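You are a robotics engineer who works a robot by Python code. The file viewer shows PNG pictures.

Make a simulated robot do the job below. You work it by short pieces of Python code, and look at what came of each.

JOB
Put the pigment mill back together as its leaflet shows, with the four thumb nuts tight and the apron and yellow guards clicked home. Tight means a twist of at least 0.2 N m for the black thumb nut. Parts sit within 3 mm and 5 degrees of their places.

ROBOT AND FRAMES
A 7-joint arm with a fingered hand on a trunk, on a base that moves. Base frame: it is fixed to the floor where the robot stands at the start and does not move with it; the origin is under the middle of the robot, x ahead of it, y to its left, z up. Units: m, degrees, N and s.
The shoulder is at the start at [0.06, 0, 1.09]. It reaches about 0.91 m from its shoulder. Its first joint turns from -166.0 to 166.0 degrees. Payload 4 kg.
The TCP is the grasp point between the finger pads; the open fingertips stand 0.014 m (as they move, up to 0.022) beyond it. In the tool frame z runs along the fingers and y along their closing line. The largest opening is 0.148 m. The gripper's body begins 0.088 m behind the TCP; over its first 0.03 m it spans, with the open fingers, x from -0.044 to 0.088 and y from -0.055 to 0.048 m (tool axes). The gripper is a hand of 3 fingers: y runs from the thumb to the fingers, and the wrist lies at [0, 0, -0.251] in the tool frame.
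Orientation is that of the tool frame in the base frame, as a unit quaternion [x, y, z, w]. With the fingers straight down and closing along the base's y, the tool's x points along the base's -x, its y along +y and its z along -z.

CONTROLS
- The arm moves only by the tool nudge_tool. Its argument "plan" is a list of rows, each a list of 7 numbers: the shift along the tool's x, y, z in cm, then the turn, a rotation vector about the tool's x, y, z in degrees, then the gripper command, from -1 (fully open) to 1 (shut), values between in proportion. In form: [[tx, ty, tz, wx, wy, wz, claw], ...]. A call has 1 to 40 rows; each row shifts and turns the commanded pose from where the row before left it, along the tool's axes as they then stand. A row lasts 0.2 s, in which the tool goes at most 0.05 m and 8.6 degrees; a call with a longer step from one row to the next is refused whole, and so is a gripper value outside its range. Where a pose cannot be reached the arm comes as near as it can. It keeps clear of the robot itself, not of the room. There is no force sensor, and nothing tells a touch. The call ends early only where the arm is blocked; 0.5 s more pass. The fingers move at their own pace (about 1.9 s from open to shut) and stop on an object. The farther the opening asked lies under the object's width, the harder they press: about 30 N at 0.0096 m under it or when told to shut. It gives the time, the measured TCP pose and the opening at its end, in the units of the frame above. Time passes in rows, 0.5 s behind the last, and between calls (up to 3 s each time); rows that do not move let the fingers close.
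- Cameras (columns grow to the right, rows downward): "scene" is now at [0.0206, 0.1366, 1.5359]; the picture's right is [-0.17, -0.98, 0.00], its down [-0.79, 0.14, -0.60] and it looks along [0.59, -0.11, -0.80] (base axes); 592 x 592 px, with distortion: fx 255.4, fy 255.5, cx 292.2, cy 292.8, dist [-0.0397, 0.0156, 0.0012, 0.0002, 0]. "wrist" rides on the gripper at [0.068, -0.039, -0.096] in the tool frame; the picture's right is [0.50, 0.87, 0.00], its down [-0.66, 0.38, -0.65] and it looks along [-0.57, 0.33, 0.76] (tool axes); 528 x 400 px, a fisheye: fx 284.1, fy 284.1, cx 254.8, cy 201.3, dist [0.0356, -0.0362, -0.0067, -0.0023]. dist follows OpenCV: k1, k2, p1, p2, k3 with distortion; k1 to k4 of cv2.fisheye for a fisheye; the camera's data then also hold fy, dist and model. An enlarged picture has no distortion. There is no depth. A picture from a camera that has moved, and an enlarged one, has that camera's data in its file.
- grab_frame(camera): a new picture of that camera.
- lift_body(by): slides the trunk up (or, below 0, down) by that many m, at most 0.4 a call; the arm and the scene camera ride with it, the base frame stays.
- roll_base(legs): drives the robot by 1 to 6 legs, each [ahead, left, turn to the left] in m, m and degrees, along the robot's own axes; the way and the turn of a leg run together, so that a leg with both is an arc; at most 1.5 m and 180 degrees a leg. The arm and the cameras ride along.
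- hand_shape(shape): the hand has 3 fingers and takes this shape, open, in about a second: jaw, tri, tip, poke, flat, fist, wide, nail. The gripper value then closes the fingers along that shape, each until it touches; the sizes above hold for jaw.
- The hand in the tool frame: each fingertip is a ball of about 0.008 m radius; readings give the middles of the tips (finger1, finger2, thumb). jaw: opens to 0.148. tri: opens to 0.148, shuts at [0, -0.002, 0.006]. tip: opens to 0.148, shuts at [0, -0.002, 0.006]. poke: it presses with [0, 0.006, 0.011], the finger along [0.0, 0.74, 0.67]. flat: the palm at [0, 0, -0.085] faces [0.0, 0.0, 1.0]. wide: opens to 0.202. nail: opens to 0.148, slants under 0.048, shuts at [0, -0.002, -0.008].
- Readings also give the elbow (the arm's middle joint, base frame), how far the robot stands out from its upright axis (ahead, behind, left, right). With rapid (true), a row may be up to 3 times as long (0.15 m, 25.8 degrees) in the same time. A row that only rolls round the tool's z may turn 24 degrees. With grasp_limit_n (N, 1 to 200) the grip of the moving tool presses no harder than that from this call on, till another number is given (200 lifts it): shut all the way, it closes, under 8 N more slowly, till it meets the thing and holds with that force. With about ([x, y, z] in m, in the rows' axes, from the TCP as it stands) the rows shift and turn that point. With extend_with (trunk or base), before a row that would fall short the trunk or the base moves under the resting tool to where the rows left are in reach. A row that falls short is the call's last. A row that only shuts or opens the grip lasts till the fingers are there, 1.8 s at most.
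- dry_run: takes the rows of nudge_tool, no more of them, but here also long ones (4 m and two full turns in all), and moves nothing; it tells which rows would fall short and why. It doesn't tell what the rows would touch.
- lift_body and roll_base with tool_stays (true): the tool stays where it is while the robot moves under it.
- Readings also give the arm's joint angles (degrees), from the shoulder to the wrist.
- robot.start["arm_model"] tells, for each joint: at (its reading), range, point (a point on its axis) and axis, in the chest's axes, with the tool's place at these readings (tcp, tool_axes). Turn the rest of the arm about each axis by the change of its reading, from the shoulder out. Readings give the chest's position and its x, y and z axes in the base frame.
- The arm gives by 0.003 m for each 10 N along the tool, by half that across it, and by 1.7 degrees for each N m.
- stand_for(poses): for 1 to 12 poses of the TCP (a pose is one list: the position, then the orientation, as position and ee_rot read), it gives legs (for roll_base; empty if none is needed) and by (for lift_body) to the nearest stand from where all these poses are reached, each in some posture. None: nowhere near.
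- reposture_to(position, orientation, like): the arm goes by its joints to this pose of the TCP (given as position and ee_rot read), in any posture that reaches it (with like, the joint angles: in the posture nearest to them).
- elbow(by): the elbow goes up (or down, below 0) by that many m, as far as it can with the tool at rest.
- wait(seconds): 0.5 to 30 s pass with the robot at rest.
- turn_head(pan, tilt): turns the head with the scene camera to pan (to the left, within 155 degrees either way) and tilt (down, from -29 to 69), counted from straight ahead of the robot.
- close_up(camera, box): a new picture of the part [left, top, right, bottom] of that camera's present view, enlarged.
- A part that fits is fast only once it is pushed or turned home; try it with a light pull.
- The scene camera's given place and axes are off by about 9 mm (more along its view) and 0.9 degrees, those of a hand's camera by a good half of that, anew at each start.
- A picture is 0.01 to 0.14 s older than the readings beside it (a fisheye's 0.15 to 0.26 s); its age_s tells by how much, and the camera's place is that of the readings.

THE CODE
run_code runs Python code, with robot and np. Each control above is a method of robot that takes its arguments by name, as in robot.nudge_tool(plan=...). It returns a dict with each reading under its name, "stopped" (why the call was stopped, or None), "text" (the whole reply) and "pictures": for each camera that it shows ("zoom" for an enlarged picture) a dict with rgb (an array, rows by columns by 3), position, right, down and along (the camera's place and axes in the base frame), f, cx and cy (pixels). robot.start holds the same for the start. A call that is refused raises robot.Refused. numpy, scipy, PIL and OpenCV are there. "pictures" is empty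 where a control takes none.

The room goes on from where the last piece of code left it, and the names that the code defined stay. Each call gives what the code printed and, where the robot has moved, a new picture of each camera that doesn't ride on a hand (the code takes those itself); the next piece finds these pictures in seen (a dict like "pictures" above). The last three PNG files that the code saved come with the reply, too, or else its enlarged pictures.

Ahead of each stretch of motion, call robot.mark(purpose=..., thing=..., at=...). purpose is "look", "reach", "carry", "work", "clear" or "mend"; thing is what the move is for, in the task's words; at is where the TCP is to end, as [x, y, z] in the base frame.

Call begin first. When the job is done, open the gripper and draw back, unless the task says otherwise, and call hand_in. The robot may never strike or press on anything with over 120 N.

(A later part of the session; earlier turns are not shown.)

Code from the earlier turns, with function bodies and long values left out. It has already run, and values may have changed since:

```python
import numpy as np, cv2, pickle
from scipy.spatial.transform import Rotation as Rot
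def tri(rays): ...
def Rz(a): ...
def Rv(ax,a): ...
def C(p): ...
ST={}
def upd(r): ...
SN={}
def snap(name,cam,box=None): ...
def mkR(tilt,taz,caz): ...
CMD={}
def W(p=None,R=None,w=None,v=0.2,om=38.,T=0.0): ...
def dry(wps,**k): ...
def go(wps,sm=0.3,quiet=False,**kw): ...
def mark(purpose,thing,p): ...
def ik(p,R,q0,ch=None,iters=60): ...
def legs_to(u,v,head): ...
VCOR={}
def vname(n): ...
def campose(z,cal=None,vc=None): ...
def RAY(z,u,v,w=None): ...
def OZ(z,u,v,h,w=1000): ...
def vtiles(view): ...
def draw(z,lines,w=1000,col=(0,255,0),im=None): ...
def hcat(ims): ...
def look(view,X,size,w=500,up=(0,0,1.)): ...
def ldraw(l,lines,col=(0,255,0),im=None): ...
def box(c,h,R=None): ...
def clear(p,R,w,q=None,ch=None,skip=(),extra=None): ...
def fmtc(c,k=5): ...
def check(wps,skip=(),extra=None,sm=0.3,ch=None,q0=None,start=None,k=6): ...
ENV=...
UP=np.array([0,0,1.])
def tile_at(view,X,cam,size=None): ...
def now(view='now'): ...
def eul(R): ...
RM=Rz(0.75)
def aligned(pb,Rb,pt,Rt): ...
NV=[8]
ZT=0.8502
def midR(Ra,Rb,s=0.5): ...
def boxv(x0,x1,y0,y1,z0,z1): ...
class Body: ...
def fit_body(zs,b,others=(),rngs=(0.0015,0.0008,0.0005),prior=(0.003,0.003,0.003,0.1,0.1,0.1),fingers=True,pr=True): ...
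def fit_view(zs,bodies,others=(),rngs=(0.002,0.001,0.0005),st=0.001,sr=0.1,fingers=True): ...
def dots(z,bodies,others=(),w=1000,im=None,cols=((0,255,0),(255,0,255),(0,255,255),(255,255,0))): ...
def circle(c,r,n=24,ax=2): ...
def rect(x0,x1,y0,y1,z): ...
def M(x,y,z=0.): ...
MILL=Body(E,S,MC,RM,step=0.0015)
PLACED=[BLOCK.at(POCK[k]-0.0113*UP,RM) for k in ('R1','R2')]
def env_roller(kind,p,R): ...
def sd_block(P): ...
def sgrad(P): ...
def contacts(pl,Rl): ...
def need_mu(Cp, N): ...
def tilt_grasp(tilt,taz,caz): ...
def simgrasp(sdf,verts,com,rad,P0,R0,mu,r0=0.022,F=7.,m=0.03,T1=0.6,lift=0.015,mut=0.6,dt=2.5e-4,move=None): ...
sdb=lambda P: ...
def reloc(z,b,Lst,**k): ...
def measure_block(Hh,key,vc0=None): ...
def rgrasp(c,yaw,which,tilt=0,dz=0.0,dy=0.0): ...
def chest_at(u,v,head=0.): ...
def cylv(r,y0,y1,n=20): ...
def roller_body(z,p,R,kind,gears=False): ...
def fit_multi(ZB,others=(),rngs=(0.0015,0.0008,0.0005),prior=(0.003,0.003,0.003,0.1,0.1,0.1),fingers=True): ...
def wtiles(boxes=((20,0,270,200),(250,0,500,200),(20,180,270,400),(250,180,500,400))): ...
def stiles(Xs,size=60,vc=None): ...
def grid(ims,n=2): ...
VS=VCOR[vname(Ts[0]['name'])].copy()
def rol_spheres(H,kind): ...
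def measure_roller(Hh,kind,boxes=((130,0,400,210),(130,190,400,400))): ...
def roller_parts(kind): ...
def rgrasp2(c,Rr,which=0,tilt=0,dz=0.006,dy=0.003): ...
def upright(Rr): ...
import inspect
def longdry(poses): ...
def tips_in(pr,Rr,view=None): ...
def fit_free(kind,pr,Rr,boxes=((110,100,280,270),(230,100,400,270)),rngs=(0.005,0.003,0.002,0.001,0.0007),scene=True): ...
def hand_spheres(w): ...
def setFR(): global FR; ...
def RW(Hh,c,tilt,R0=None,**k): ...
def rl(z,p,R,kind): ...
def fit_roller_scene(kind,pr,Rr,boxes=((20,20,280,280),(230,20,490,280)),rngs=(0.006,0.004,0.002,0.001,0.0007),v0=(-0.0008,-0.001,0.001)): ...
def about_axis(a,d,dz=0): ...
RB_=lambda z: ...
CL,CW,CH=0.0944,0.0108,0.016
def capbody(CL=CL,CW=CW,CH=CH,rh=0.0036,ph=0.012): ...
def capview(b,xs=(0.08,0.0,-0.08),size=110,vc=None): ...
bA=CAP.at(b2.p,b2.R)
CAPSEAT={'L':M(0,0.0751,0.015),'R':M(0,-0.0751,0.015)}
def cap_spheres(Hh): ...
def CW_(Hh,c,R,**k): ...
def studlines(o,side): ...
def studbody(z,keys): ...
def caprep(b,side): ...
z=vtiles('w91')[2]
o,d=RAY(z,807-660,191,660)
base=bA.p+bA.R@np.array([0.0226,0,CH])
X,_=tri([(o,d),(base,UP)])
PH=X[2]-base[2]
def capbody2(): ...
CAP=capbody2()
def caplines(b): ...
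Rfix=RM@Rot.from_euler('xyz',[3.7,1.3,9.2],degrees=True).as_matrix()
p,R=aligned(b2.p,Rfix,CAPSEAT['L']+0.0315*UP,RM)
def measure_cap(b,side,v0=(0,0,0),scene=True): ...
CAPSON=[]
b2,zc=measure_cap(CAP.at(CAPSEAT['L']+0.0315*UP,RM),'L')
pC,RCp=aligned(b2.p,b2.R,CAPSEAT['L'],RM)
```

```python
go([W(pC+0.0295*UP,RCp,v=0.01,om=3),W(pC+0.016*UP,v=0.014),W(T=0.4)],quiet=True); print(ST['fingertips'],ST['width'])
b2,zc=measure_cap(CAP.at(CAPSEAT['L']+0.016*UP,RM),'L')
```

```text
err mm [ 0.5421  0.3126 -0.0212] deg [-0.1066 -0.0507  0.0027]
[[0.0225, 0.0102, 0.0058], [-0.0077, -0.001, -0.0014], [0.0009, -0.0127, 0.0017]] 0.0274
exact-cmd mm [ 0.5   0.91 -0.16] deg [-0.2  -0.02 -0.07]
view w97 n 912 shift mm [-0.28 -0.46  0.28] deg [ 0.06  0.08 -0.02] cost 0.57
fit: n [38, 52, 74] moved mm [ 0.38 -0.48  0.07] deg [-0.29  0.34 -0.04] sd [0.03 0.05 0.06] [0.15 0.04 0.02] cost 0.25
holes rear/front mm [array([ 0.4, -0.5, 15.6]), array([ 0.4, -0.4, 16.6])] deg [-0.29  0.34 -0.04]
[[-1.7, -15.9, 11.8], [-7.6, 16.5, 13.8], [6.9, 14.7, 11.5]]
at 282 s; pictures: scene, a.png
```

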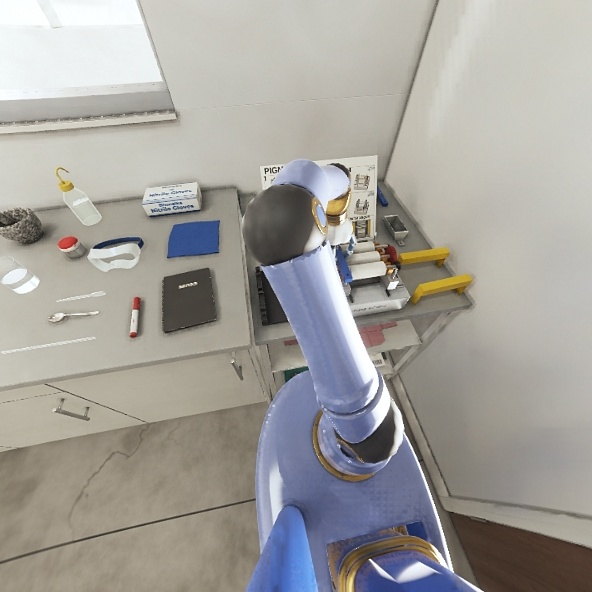

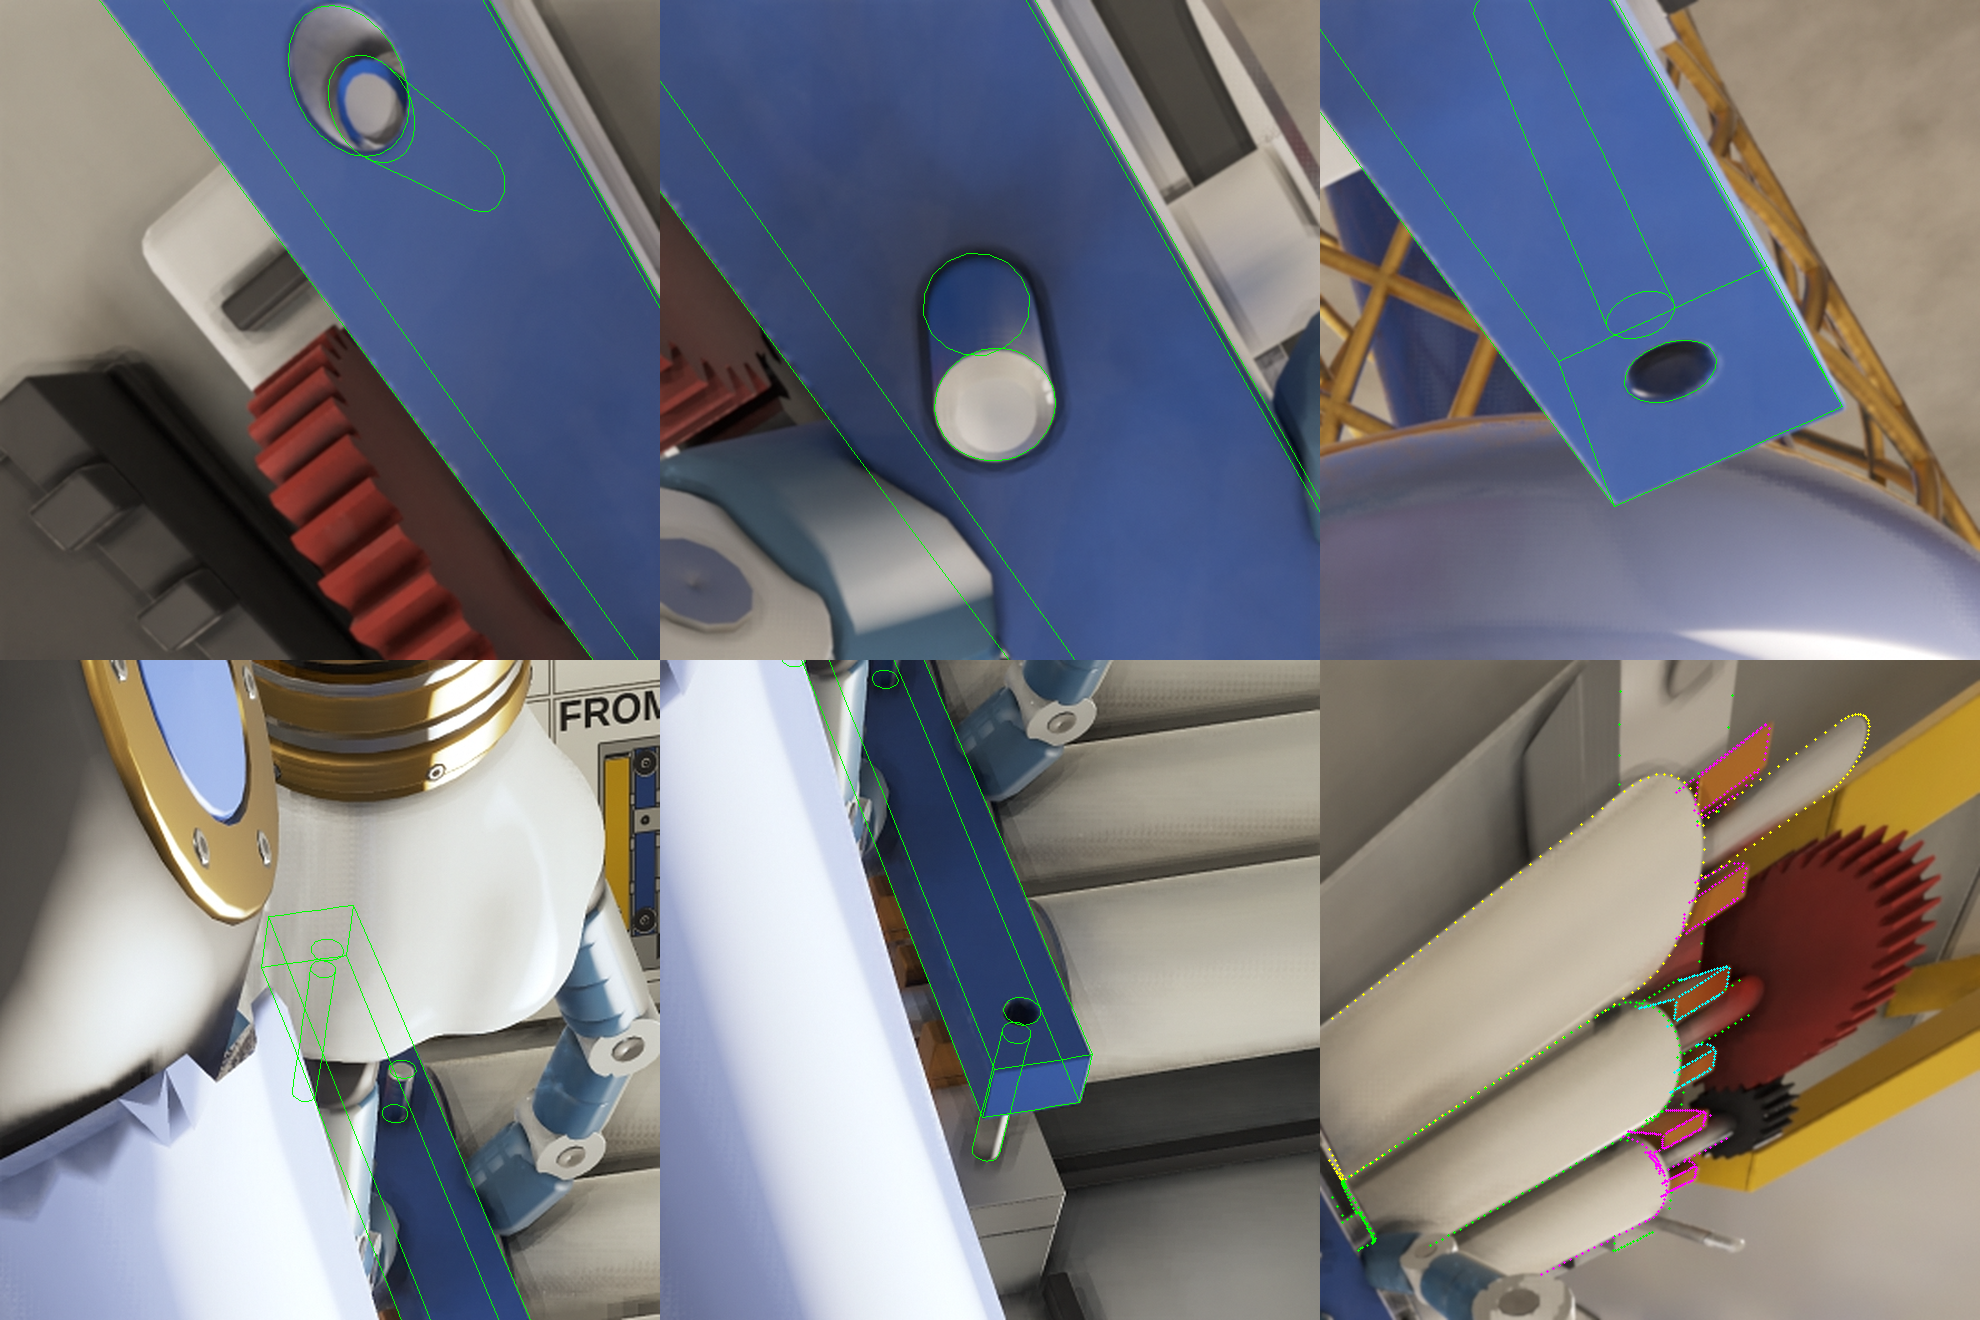

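```python
p=CMD['p']-0.002*UP
go([W(p,v=0.014),W(T=0.1),W(p+RM@[-0.002,-0.001,0],w=0.037,T=0.5),W(T=0.7)],sm=0.2,quiet=True); print(ST['fingertips'],ST['width'])
b2,zc=measure_cap(CAP.at(CAPSEAT['L'],RM),'L')
```

```text
err mm [ 0.818  -0.048  -0.2212] deg [-0.1066 -0.0507  0.0027]
[[0.0238, 0.013, 0.006], [-0.0235, 0.0134, 0.0059], [-0.0001, -0.0265, 0.0062]] 0.0358
exact-cmd mm [ 0.4   0.62 -0.26] deg [-0.22 -0.19 -0.12]
view w98 n 913 shift mm [-0.33 -0.44  0.18] deg [ 0.03 -0.03  0.11] cost 0.57
fit: n [41, 62, 74] moved mm [-0.02 -0.26  0.52] deg [ 0.81  0.07 -0.22] sd [0.04 0.04 0.08] [0.13 0.05 0.02] cost 0.27
holes rear/front mm [array([-0. , -0.6,  0.4]), array([-0. ,  0. ,  0.6])] deg [ 0.81  0.06 -0.22]
[[-4.9, -19.3, 25.9], [-29.4, 20.5, 18.3], [16.8, 20.9, 19.2]]
at 285 s; pictures: scene, a.png
```

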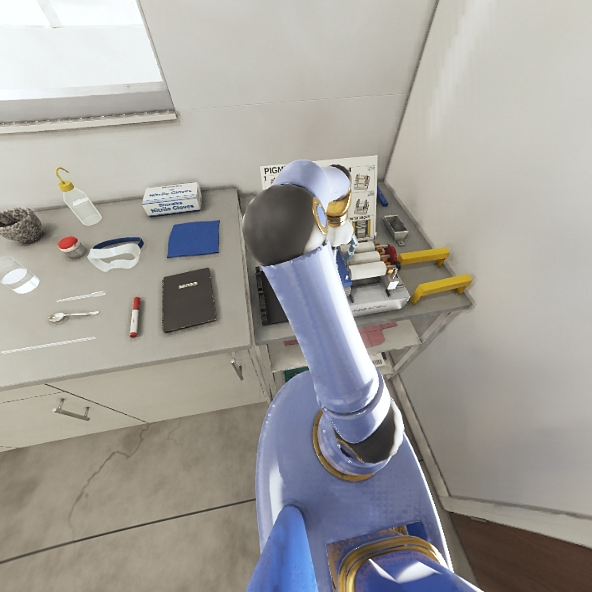

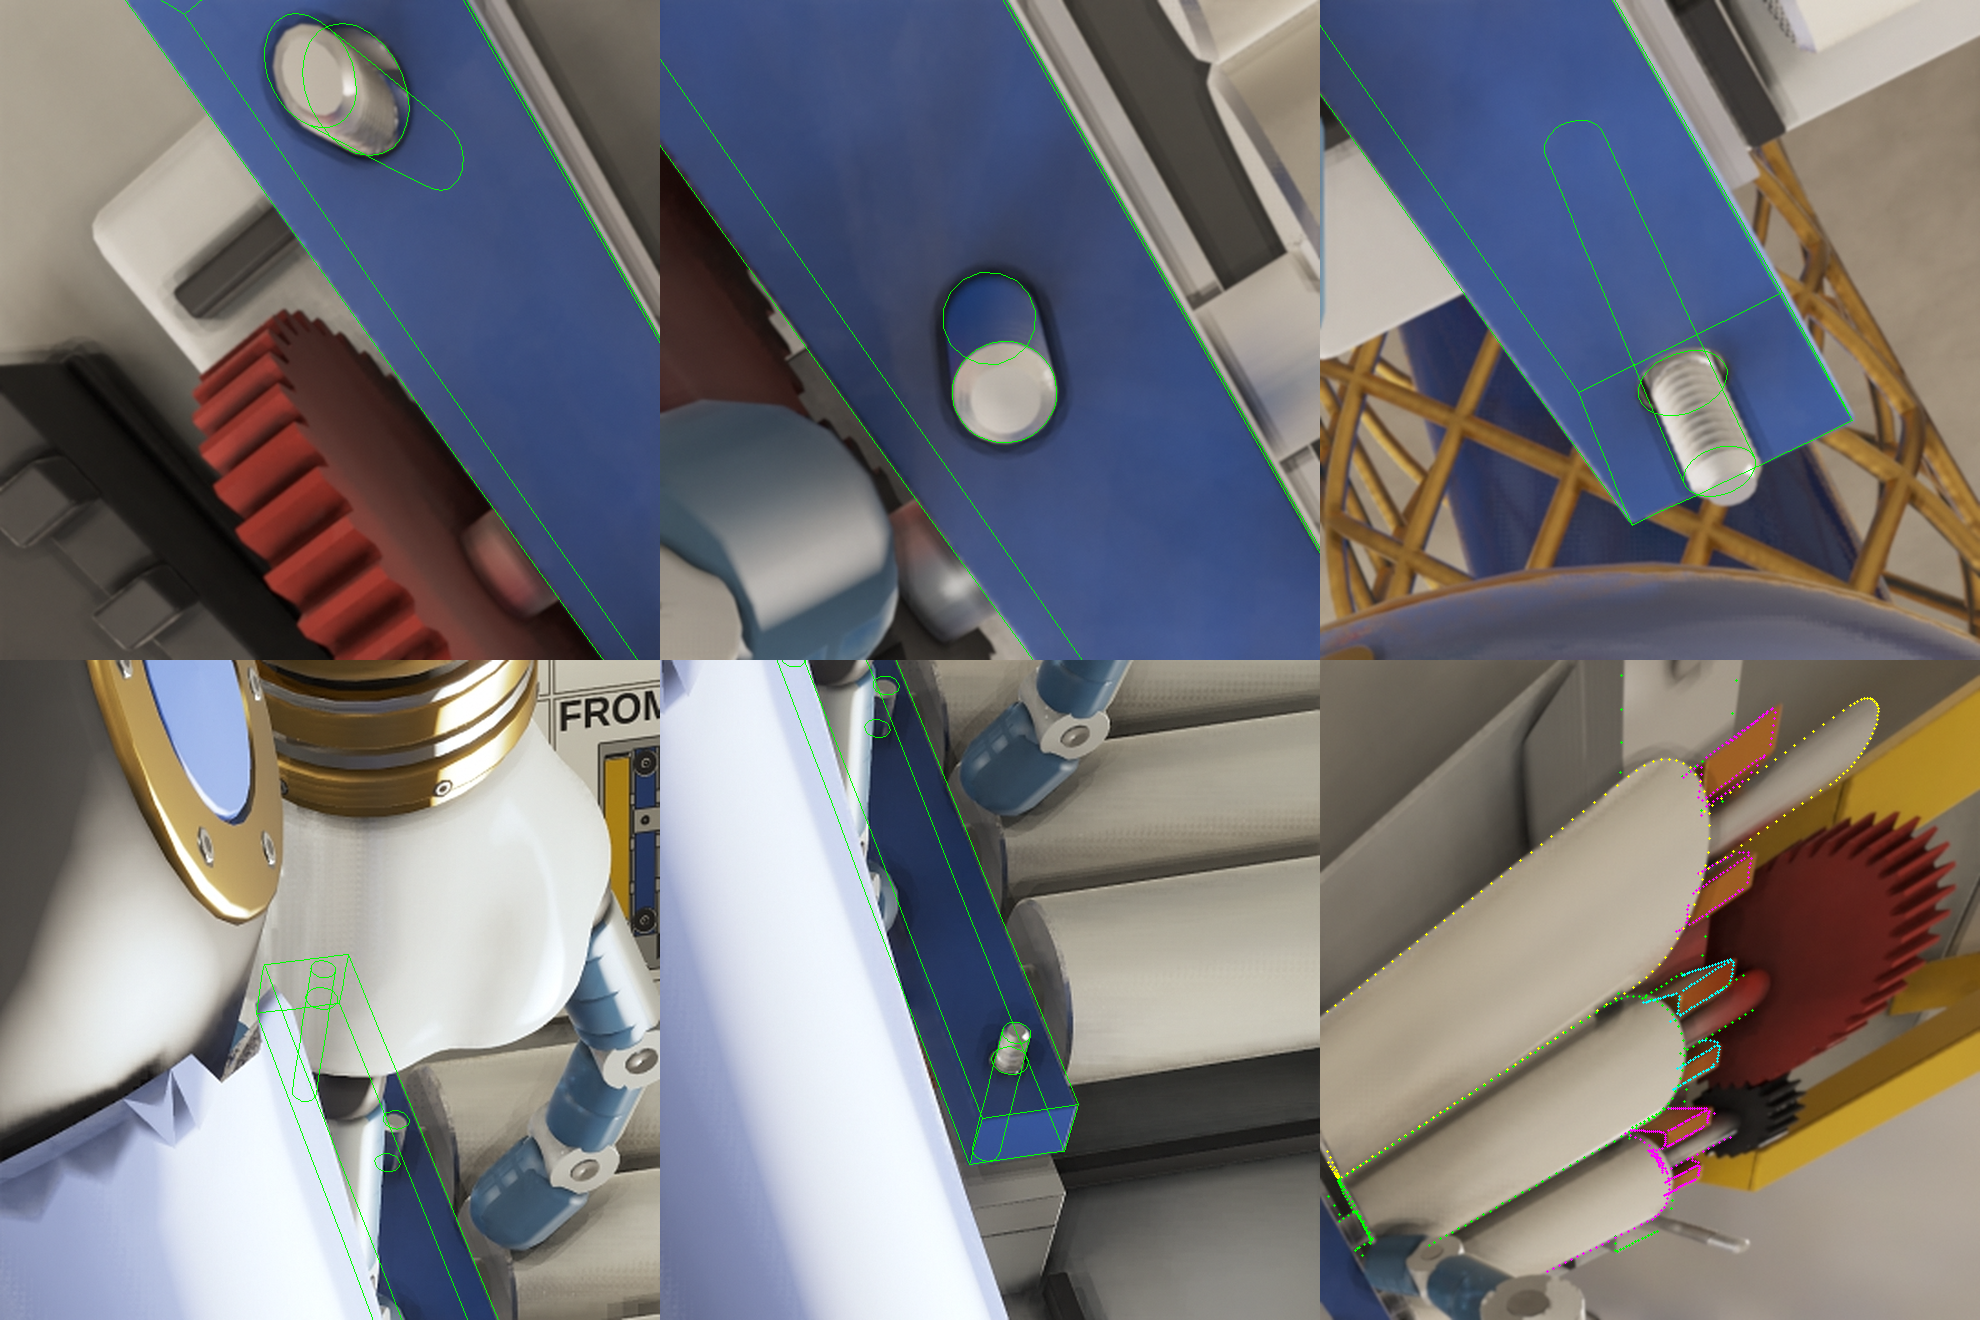

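```python
CAPSON=['L']; ENV['capL']=box(CAPSEAT['L']+0.008*UP,[CL,CW,0.008],RM); ENV['pinL']=box(CAPSEAT['L']+RM@[0.0226,0,0.023],[0.003,0.003,0.008],RM)
print({k:(ENV[k]['c'],ENV[k]['h']) for k in ('capF','tray','wallR','hopper','hoptab','hopperlow','leaffoot')})
NV[0]+=1
Ts=stiles([[1.15,-0.46,0.86],[0.93,-0.44,0.87]],50,VS)
bF=CAP.at([1.185,-0.47,ZT],Rz(180))
ims=[draw(z,caplines(bF),700) for z in Ts]+[ldraw(look(v,np.array([1.15,-0.46,0.86]),0.2,700),caplines(bF)) for v in ('w79','w87')]
grid(ims).save('a.png')
```

```text
{'capF': (array([ 1.185 , -0.4715,  0.858 ]), array([0.094, 0.011, 0.008])), 'tray': (array([ 1.215, -0.295,  0.875]), array([0.06 , 0.13 , 0.025])), 'wallR': (array([ 0.9   , -0.6557,  1.2   ]), array([1.5, 0.1, 1.2])), 'hopper': (array([ 0.9203, -0.4345,  0.882 ]), array([0.0543, 0.0295, 0.01  ])), 'hoptab': (array([ 0.92  , -0.4355,  0.8543]), array([0.09  , 0.0125, 0.0027])), 'hopperlow': (array([ 0.9203, -0.4345,  0.8611]), array([0.0543, 0.0235, 0.0109])), 'leaffoot': (array([ 0.98 , -0.13 ,  0.854]), array([0.095, 0.208, 0.003]))}
at 285 s; pictures: a.png
```

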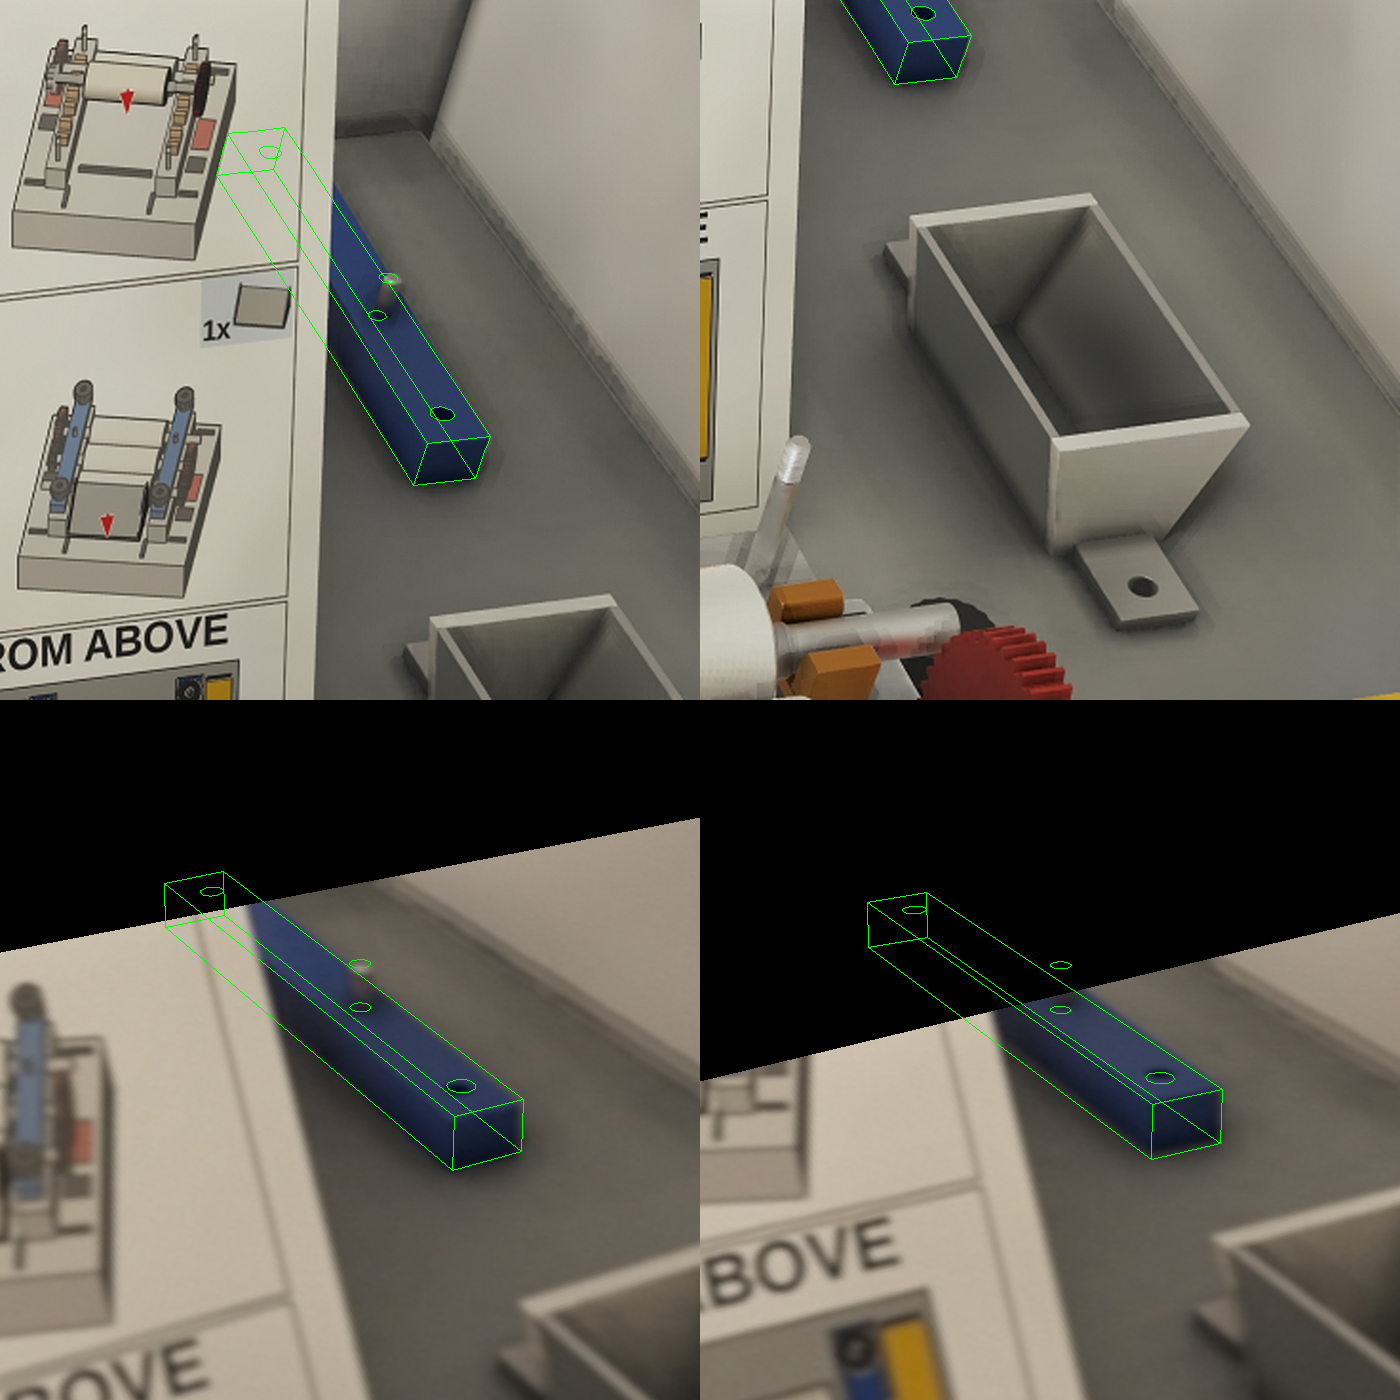

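```python
LEAF=Body([((0,0,0),(0.01,0,0))],[np.array([(0.883,0.08,0.85),(0.883,-0.337,0.85),(1.033,0.08,1.115),(1.033,-0.337,1.115),(0.888,0.08,0.85),(0.888,-0.337,0.85),(1.038,0.08,1.115),(1.038,-0.337,1.115)])])
bF=fit_body(Ts[:1],CAP.at([1.185,-0.471,ZT],Rz(179.3)),[LEAF],prior=(0.003,0.003,0.0002,0.001,0.001,0.03),rngs=(0.003,0.0015,0.001),fingers=False); print(bF.p,eul(bF.R))
ENV['capF']=box(bF.p+0.008*UP,[CL,CW,0.008],bF.R); ENV['pinF']=box(bF.p+bF.R@[0.0226,0,0.023],[0.003,0.003,0.008],bF.R)
print('wall foot',[OZ(Ts[0],*q,ZT,700).round(3) for q in ((440,165),(690,510))],[OZ(Ts[1],*q,ZT,700).round(3) for q in ((400,20),(690,410))])
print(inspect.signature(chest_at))
def pinch_pose(b,x,tilt,taz,zb=0.0115,r=0.0205):
    R=mkR(tilt,taz,taz-60); mid=b.p+b.R@np.array([x,0,zb]); return mid-R@np.array([0,0.5*r,0.006]),R
for v in (-0.22,-0.245):
  for tilt,taz in ((52,-1),(56,-1),(60,-1),(56,-8),(52,-8)):
    p,R=pinch_pose(bF,0.0196,tilt,taz); ch=chest_at(0.285,v,0); wr=p-0.251*R[:,2]
    q,e=ik(p,R,[-20,80,0,30,60,40,100],ch)
    print(v,tilt,taz,'dist %.3f'%np.linalg.norm(wr-np.array([0.343,v,1.09])),q.round(0),'%.4f'%e,fmtc(clear(p,R,0.04,q,ch),6))
```

```text
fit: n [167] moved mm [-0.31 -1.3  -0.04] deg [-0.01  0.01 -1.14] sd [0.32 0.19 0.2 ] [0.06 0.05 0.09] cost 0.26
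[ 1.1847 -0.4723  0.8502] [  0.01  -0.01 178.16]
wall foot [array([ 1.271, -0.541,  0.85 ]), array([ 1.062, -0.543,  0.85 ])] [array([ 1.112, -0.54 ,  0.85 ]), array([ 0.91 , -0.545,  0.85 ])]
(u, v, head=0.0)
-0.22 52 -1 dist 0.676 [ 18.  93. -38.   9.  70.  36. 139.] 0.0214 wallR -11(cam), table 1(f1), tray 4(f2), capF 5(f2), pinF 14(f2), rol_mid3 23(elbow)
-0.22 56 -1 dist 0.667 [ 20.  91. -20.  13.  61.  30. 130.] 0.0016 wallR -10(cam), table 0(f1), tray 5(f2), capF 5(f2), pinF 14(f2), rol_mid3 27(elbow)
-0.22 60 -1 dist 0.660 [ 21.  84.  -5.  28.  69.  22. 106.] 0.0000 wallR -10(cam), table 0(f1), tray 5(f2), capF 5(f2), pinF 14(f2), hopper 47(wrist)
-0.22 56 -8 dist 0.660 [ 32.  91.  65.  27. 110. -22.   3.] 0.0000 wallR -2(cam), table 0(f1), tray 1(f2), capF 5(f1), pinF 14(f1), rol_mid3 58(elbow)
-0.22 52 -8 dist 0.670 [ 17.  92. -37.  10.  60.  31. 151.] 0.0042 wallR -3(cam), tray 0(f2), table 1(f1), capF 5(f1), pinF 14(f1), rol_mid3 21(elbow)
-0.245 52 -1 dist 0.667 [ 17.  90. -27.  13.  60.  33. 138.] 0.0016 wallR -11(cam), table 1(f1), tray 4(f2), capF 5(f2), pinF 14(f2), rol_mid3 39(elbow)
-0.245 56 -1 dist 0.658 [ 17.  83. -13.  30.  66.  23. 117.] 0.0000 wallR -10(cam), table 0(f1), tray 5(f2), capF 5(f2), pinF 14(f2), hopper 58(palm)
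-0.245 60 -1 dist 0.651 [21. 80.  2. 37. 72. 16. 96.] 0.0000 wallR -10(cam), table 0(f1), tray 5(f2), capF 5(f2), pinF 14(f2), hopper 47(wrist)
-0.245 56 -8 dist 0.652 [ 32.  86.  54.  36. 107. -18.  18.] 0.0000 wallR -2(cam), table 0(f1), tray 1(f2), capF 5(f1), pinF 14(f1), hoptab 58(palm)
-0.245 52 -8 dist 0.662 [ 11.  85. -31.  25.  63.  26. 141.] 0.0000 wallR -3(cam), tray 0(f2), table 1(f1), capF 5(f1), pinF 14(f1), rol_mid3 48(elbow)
at 285 s; pictures: none, as the robot has not moved
```

```python
def pinch_pose(b,x,tilt,taz,zb=0.0115,r=0.0205,roll=0):
    R=mkR(tilt,taz,taz+60+roll); mid=b.p+b.R@np.array([x,0,zb]); return mid-R@np.array([-0.433*r,-0.25*r,0.006]),R
for v in (-0.225,-0.245):
  for tilt,taz in ((56,-2),(60,-2),(56,-7)):
    p,R=pinch_pose(bF,0.0196,tilt,taz); ch=chest_at(0.285,v,0); wr=p-0.251*R[:,2]
    q,e=ik(p,R,[-20,80,0,30,60,40,0],ch)
    print(v,tilt,taz,p.round(4),'dist %.3f'%np.linalg.norm(wr-np.array([0.343,v,1.09])),q.round(0),'%.4f'%e,fmtc(clear(p,R,0.034,q,ch),6))
Rtr=mkR(30,-5,55); ptr=np.array([0.775,-0.19,1.035])
wps=[W(CMD['p']+[0,0,0.035],v=0.08),W(ptr,Rtr,0.034,om=40)]
check(wps)
print(legs_to(0.285,-0.245,0), ST['stands out'])
```

```text
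-0.225 56 -2 [ 1.1659 -0.4717  0.8735] dist 0.664 [ 18.  87. -18.  20.  64.  27.   5.] 0.0000 table 2(f2), capF 3(f2), tray 5(th), pinF 11(f2), wallR 25(f2), rol_mid3 39(elbow)
-0.225 60 -2 [ 1.165  -0.4717  0.8735] dist 0.657 [ 21.  83.  -4.  31.  71.  19. -17.] 0.0000 table 2(f2), capF 3(f2), tray 5(th), pinF 11(f2), wallR 25(f2), hopper 47(wrist)
-0.225 56 -7 [ 1.1659 -0.4718  0.8735] dist 0.659 [ 15.  84. -20.  28.  67.  21.   6.] 0.0000 table 2(f2), tray 2(th), capF 3(f2), pinF 11(f2), wallR 30(f2), rol_mid3 51(elbow)
-0.245 56 -2 [ 1.1659 -0.4717  0.8735] dist 0.657 [ 16.  82. -13.  31.  67.  22.  -3.] 0.0000 table 2(f2), capF 3(f2), tray 5(th), pinF 11(f2), wallR 25(f2), hopper 58(palm)
-0.245 60 -2 [ 1.165  -0.4717  0.8735] dist 0.650 [ 21.  80.   2.  38.  73.  15. -24.] 0.0000 table 2(f2), capF 3(f2), tray 5(th), pinF 11(f2), wallR 25(f2), hopper 47(wrist)
-0.245 56 -7 [ 1.1659 -0.4718  0.8735] dist 0.653 [ 13.  80. -17.  35.  70.  18.   0.] 0.0000 table 2(f2), tray 2(th), capF 3(f2), pinF 11(f2), wallR 30(f2), hoptab 58(palm)
15 rows; ik err 0.0 mm q end [  1.  23. -26. 100.  34.  34.  19.] | rol_rear2 -0(th@0), capL 1(f2@0), rol_mid0 3(f1@0), rol_mid2 7(th@0), pinL 9(th@0), blkL3 14(f2@0)
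[[0.11359966750840637, -0.2253706600948473, -0.09999999999999964]] [0.606, 0.311, 0.327, 0.296]
at 285 s; pictures: none, as the robot has not moved
```

```python
mark('clear','blue cap',ptr)
go(wps,quiet=True)
pF,RF_=pinch_pose(bF,0.0196,56,-2)
mark('reach','second blue cap',pF)
r=upd(robot.roll_base(legs=legs_to(0.285,-0.245,0))); print(r['text'][:900])
x,y,h=ST['robot x, y, heading']; print(C([x,y,0]),h-11.5)
snap('now','wrist'); CMD['p'],CMD['R']=now(); print(CMD['p'])
```

```text
err mm [-1.5574 -0.5245 -0.3   ] deg [-0.4111 -0.1282  0.1129]
t: 290.1
position: [0.9518, -0.2323, 1.0351]
ee_rot: [0.917, 0.302, 0.255, 0.056]
width: 0.0342
shape: jaw
fingertips: [[0.0217, 0.0133, 0.0055], [-0.0218, 0.0117, 0.0055], [0.0003, -0.0253, 0.0072]]
joint angles: [1.0, 22.7, -25.0, 100.6, 33.4, 33.1, 19.0]
elbow: [0.5445, -0.1579, 1.3863]
trunk travel left (down, up): [-0.525, 0.065]
robot x, y, heading: [0.3245, -0.1844, 11.2]
stands out: [0.648, 0.344, 0.325, 0.303]
chest position: [0.3245, -0.1829, 1.0891]
chest axes: [[0.9802, 0.198, 0.0], [-0.198, 0.9802, -0.0002], [0.0, 0.0002, 1.0]]
head pan, tilt: [-10.1, 53.0]
[ 0.2812 -0.2454  0.    ] -0.3000000000000007
[ 0.8885 -0.4163  1.0349]
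at 290 s; pictures: scene
```

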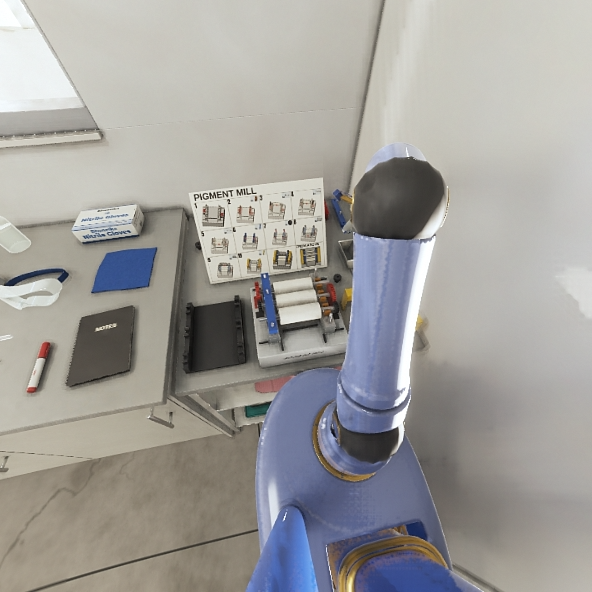

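```python
def MB(z): return [MILL]+PLACED+RB_(z)+[CAP.at(CAPSEAT[k],RM) for k in CAPSON]
NV[0]+=1
VS_old=VS.copy(); Ts=stiles([M(0,0.07,0.01),M(0,-0.07,0.01)],60,VS); n=vname(Ts[0]['name'])
fit_view(Ts,MB(Ts[0]),rngs=(0.005,0.003,0.002,0.001,0.0007),st=0.004,sr=0.05,fingers=False); VS=VCOR[n].copy(); print(VS_old,VS)
hcat([dots(z,MB(z)) for z in Ts]).save('a.png')
Tw=wtiles(); VW=vname(Tw[0]['name'])
grid([draw(z,caplines(bF)+MILL.lines(),800) for z in Tw]).save('b.png')
```

```text
view s100 n 1948 shift mm [-2.92 -0.02  0.6 ] deg [ 0.01 -0.15  0.04] cost 0.5
[ 0.0001  0.0003 -0.003  -0.0012 -0.0019 -0.    ] [-0.0029  0.0002 -0.0024 -0.0011 -0.0046  0.0006]
exact-cmd mm [0. 0. 0.] deg [0. 0. 0.]
at 290 s; pictures: a.png, b.png
```

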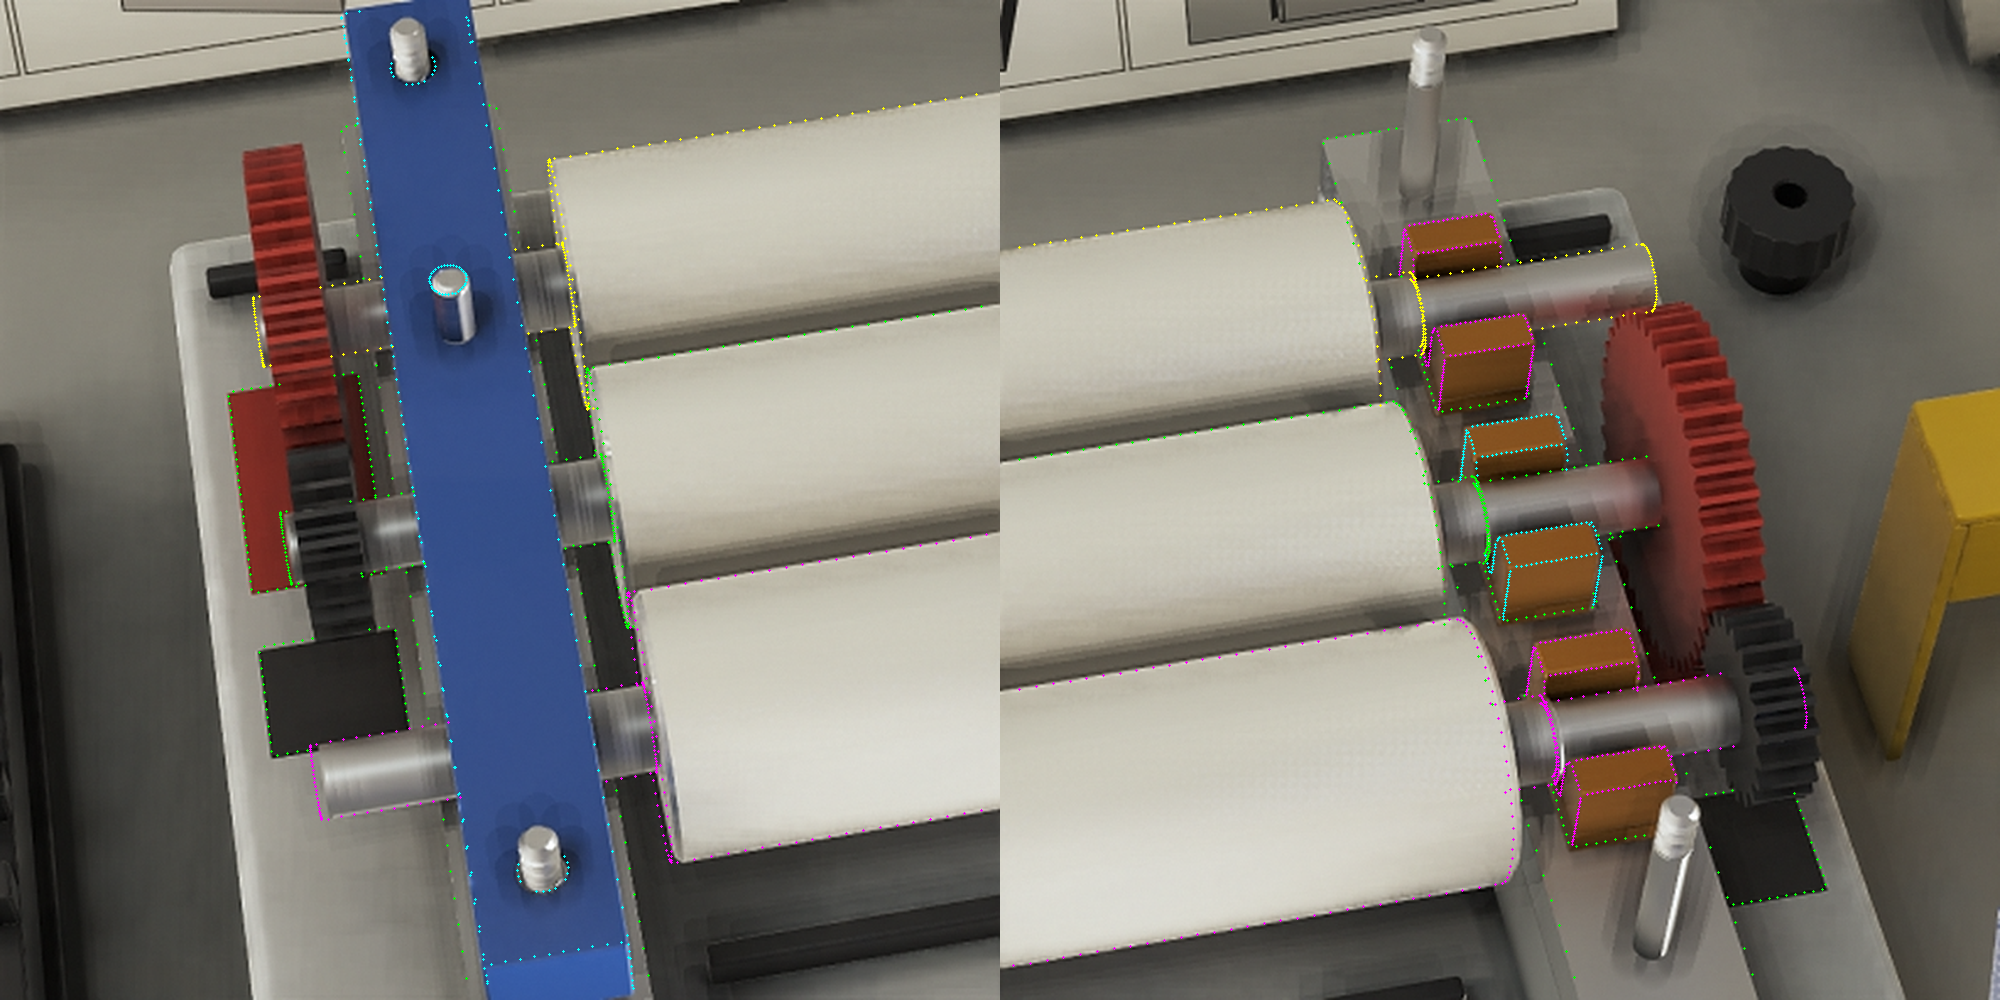

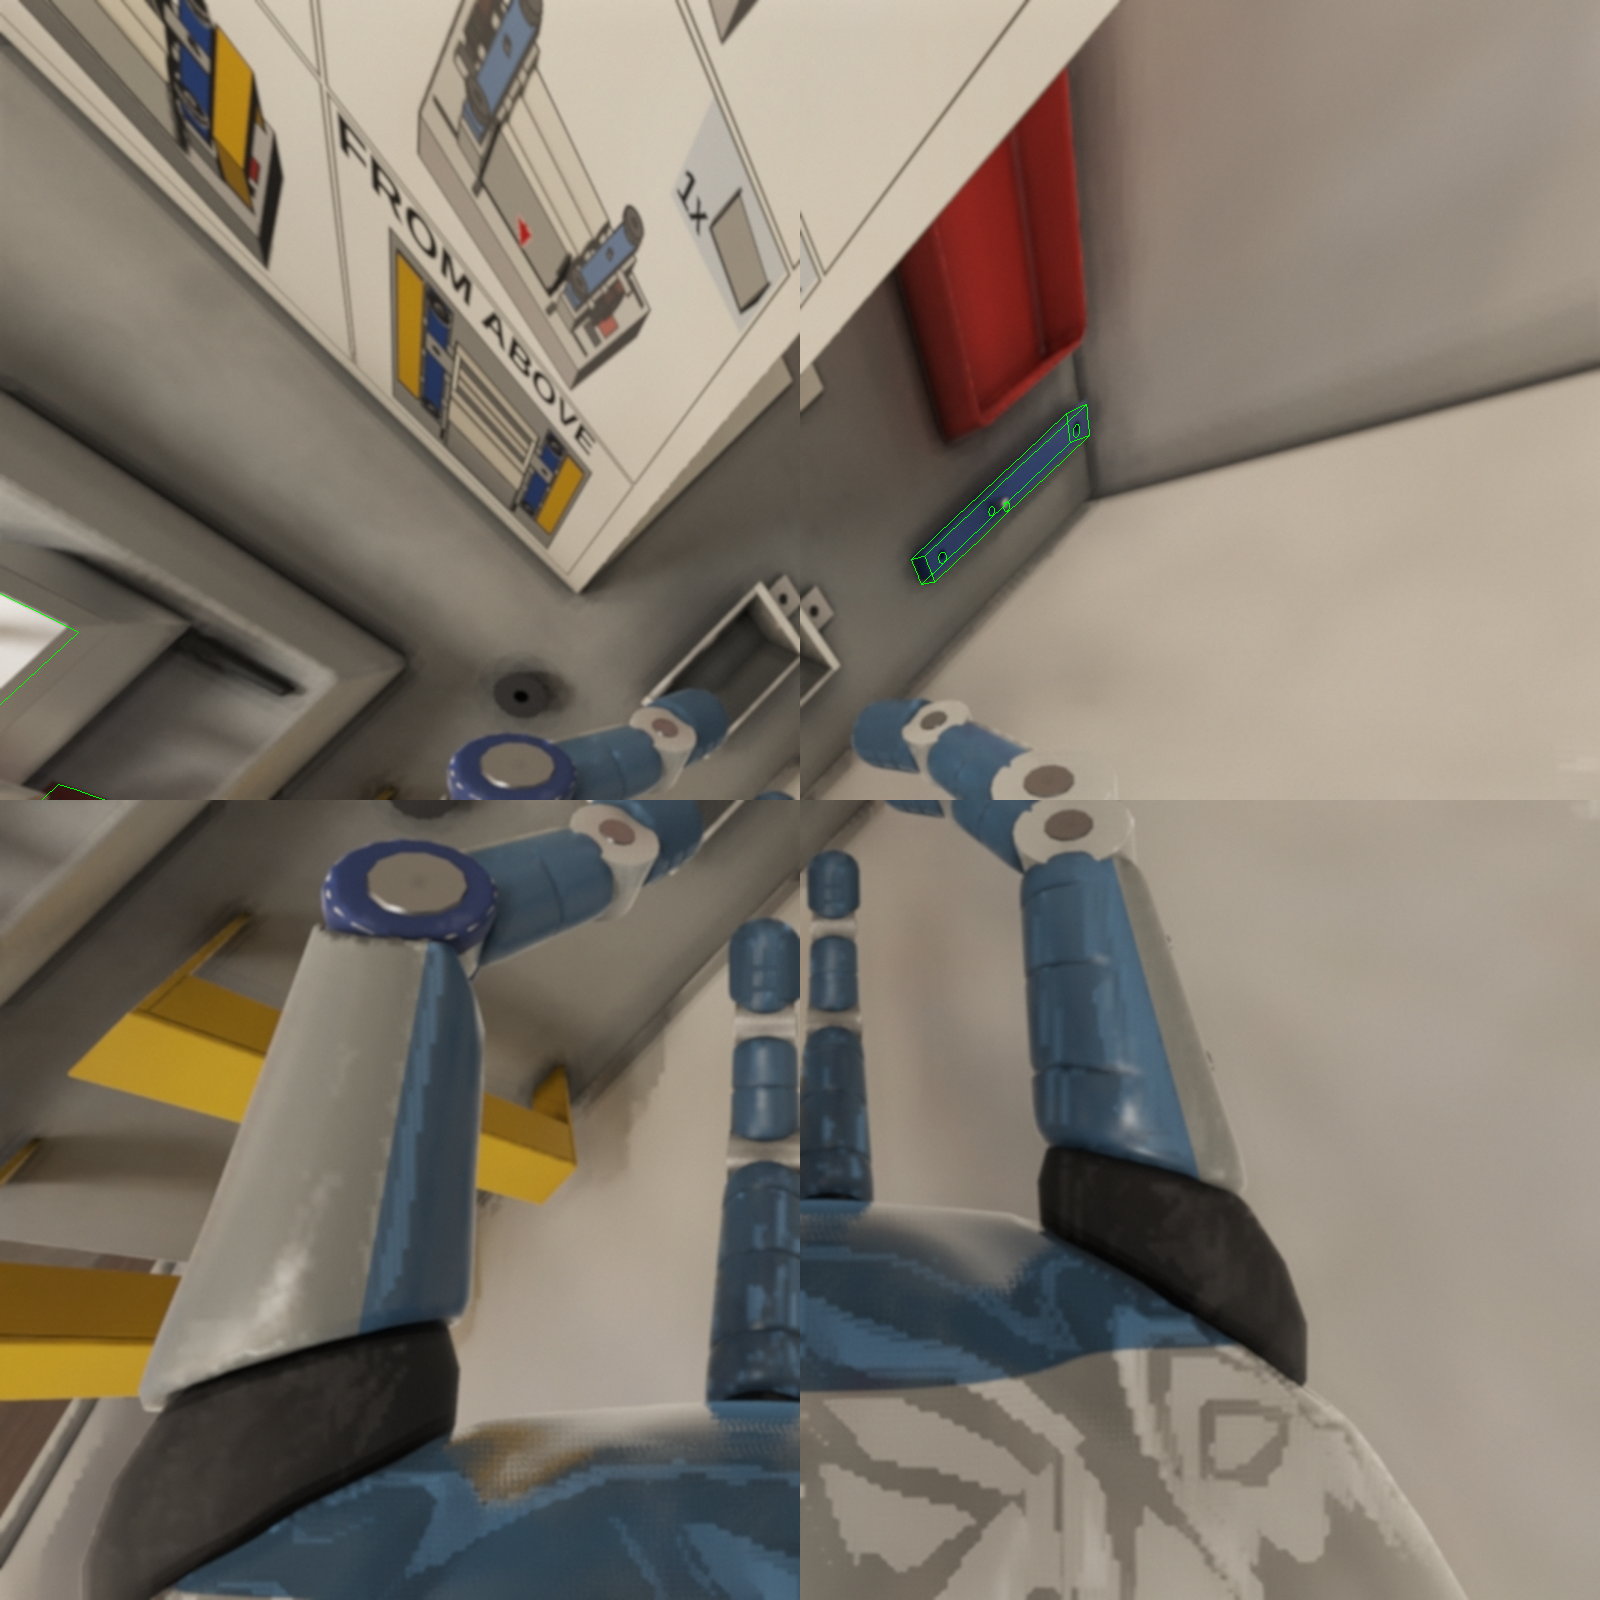

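```python
zc=[tile_at(VW,np.array([1.18,-0.46,0.86]),'wrist',88)]
b2=fit_body(zc,bF,prior=(0.003,0.003,0.0002,0.001,0.001,0.03),rngs=(0.003,0.0015,0.001)); print(b2.p,eul(b2.R))
print('tray',[OZ(Tw[1],*q,h,800).round(3) for q,h in (((147,442),ZT),((180,426),0.875),((285,335),0.875))])
print('nutR',OZ(Tw[0],520,694,0.875,800), 'hopper rim',OZ(Tw[0],760,582,0.892,800),OZ(Tw[1],40,665,0.892,800))
draw(zc[0],caplines(b2)).save('a.png')
bF=b2
pF,RF_=pinch_pose(bF,0.0196,57,-2)
wps=[W(np.array([1.03,-0.46,0.97]),midR(CMD['R'],RF_,0.7),0.034),W(pF+[-0.012,0,0.03],RF_,v=0.13),W(T=0.5)]
check(wps+[W(pF)]); dry(wps+[W(pF,v=0.05)])
```

```text
fit: n [131] moved mm [0.05 1.64 0.08] deg [ 0.   -0.04  1.12] sd [0.21 0.11 0.18] [0.06 0.05 0.07] cost 0.54
[ 1.1847 -0.4707  0.8502] [  0.     0.03 179.28]
tray [array([ 1.157, -0.413,  0.85 ]), array([ 1.163, -0.416,  0.875]), array([ 1.273, -0.422,  0.875])]
nutR [ 0.8216 -0.3577  0.875 ] hopper rim [ 0.9735 -0.4031  0.892 ] [ 0.975  -0.4604  0.892 ]
15 rows; ik err 0.0 mm q end [18. 82. -6. 30. 59. 20. -2.] | capF 2(f2@15), table 2(f2@15), tray 4(th@15), pinF 10(f2@14), wallR 26(f2@15), leaflet 30(cam@6)
17 rows: every row is in reach
fingertips at the last pose, as now bent (base frame): [[1.254, -0.227, 0.892], [1.237, -0.251, 0.859], [1.23, -0.209, 0.86]]
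at 290 s; pictures: scene, a.png
```

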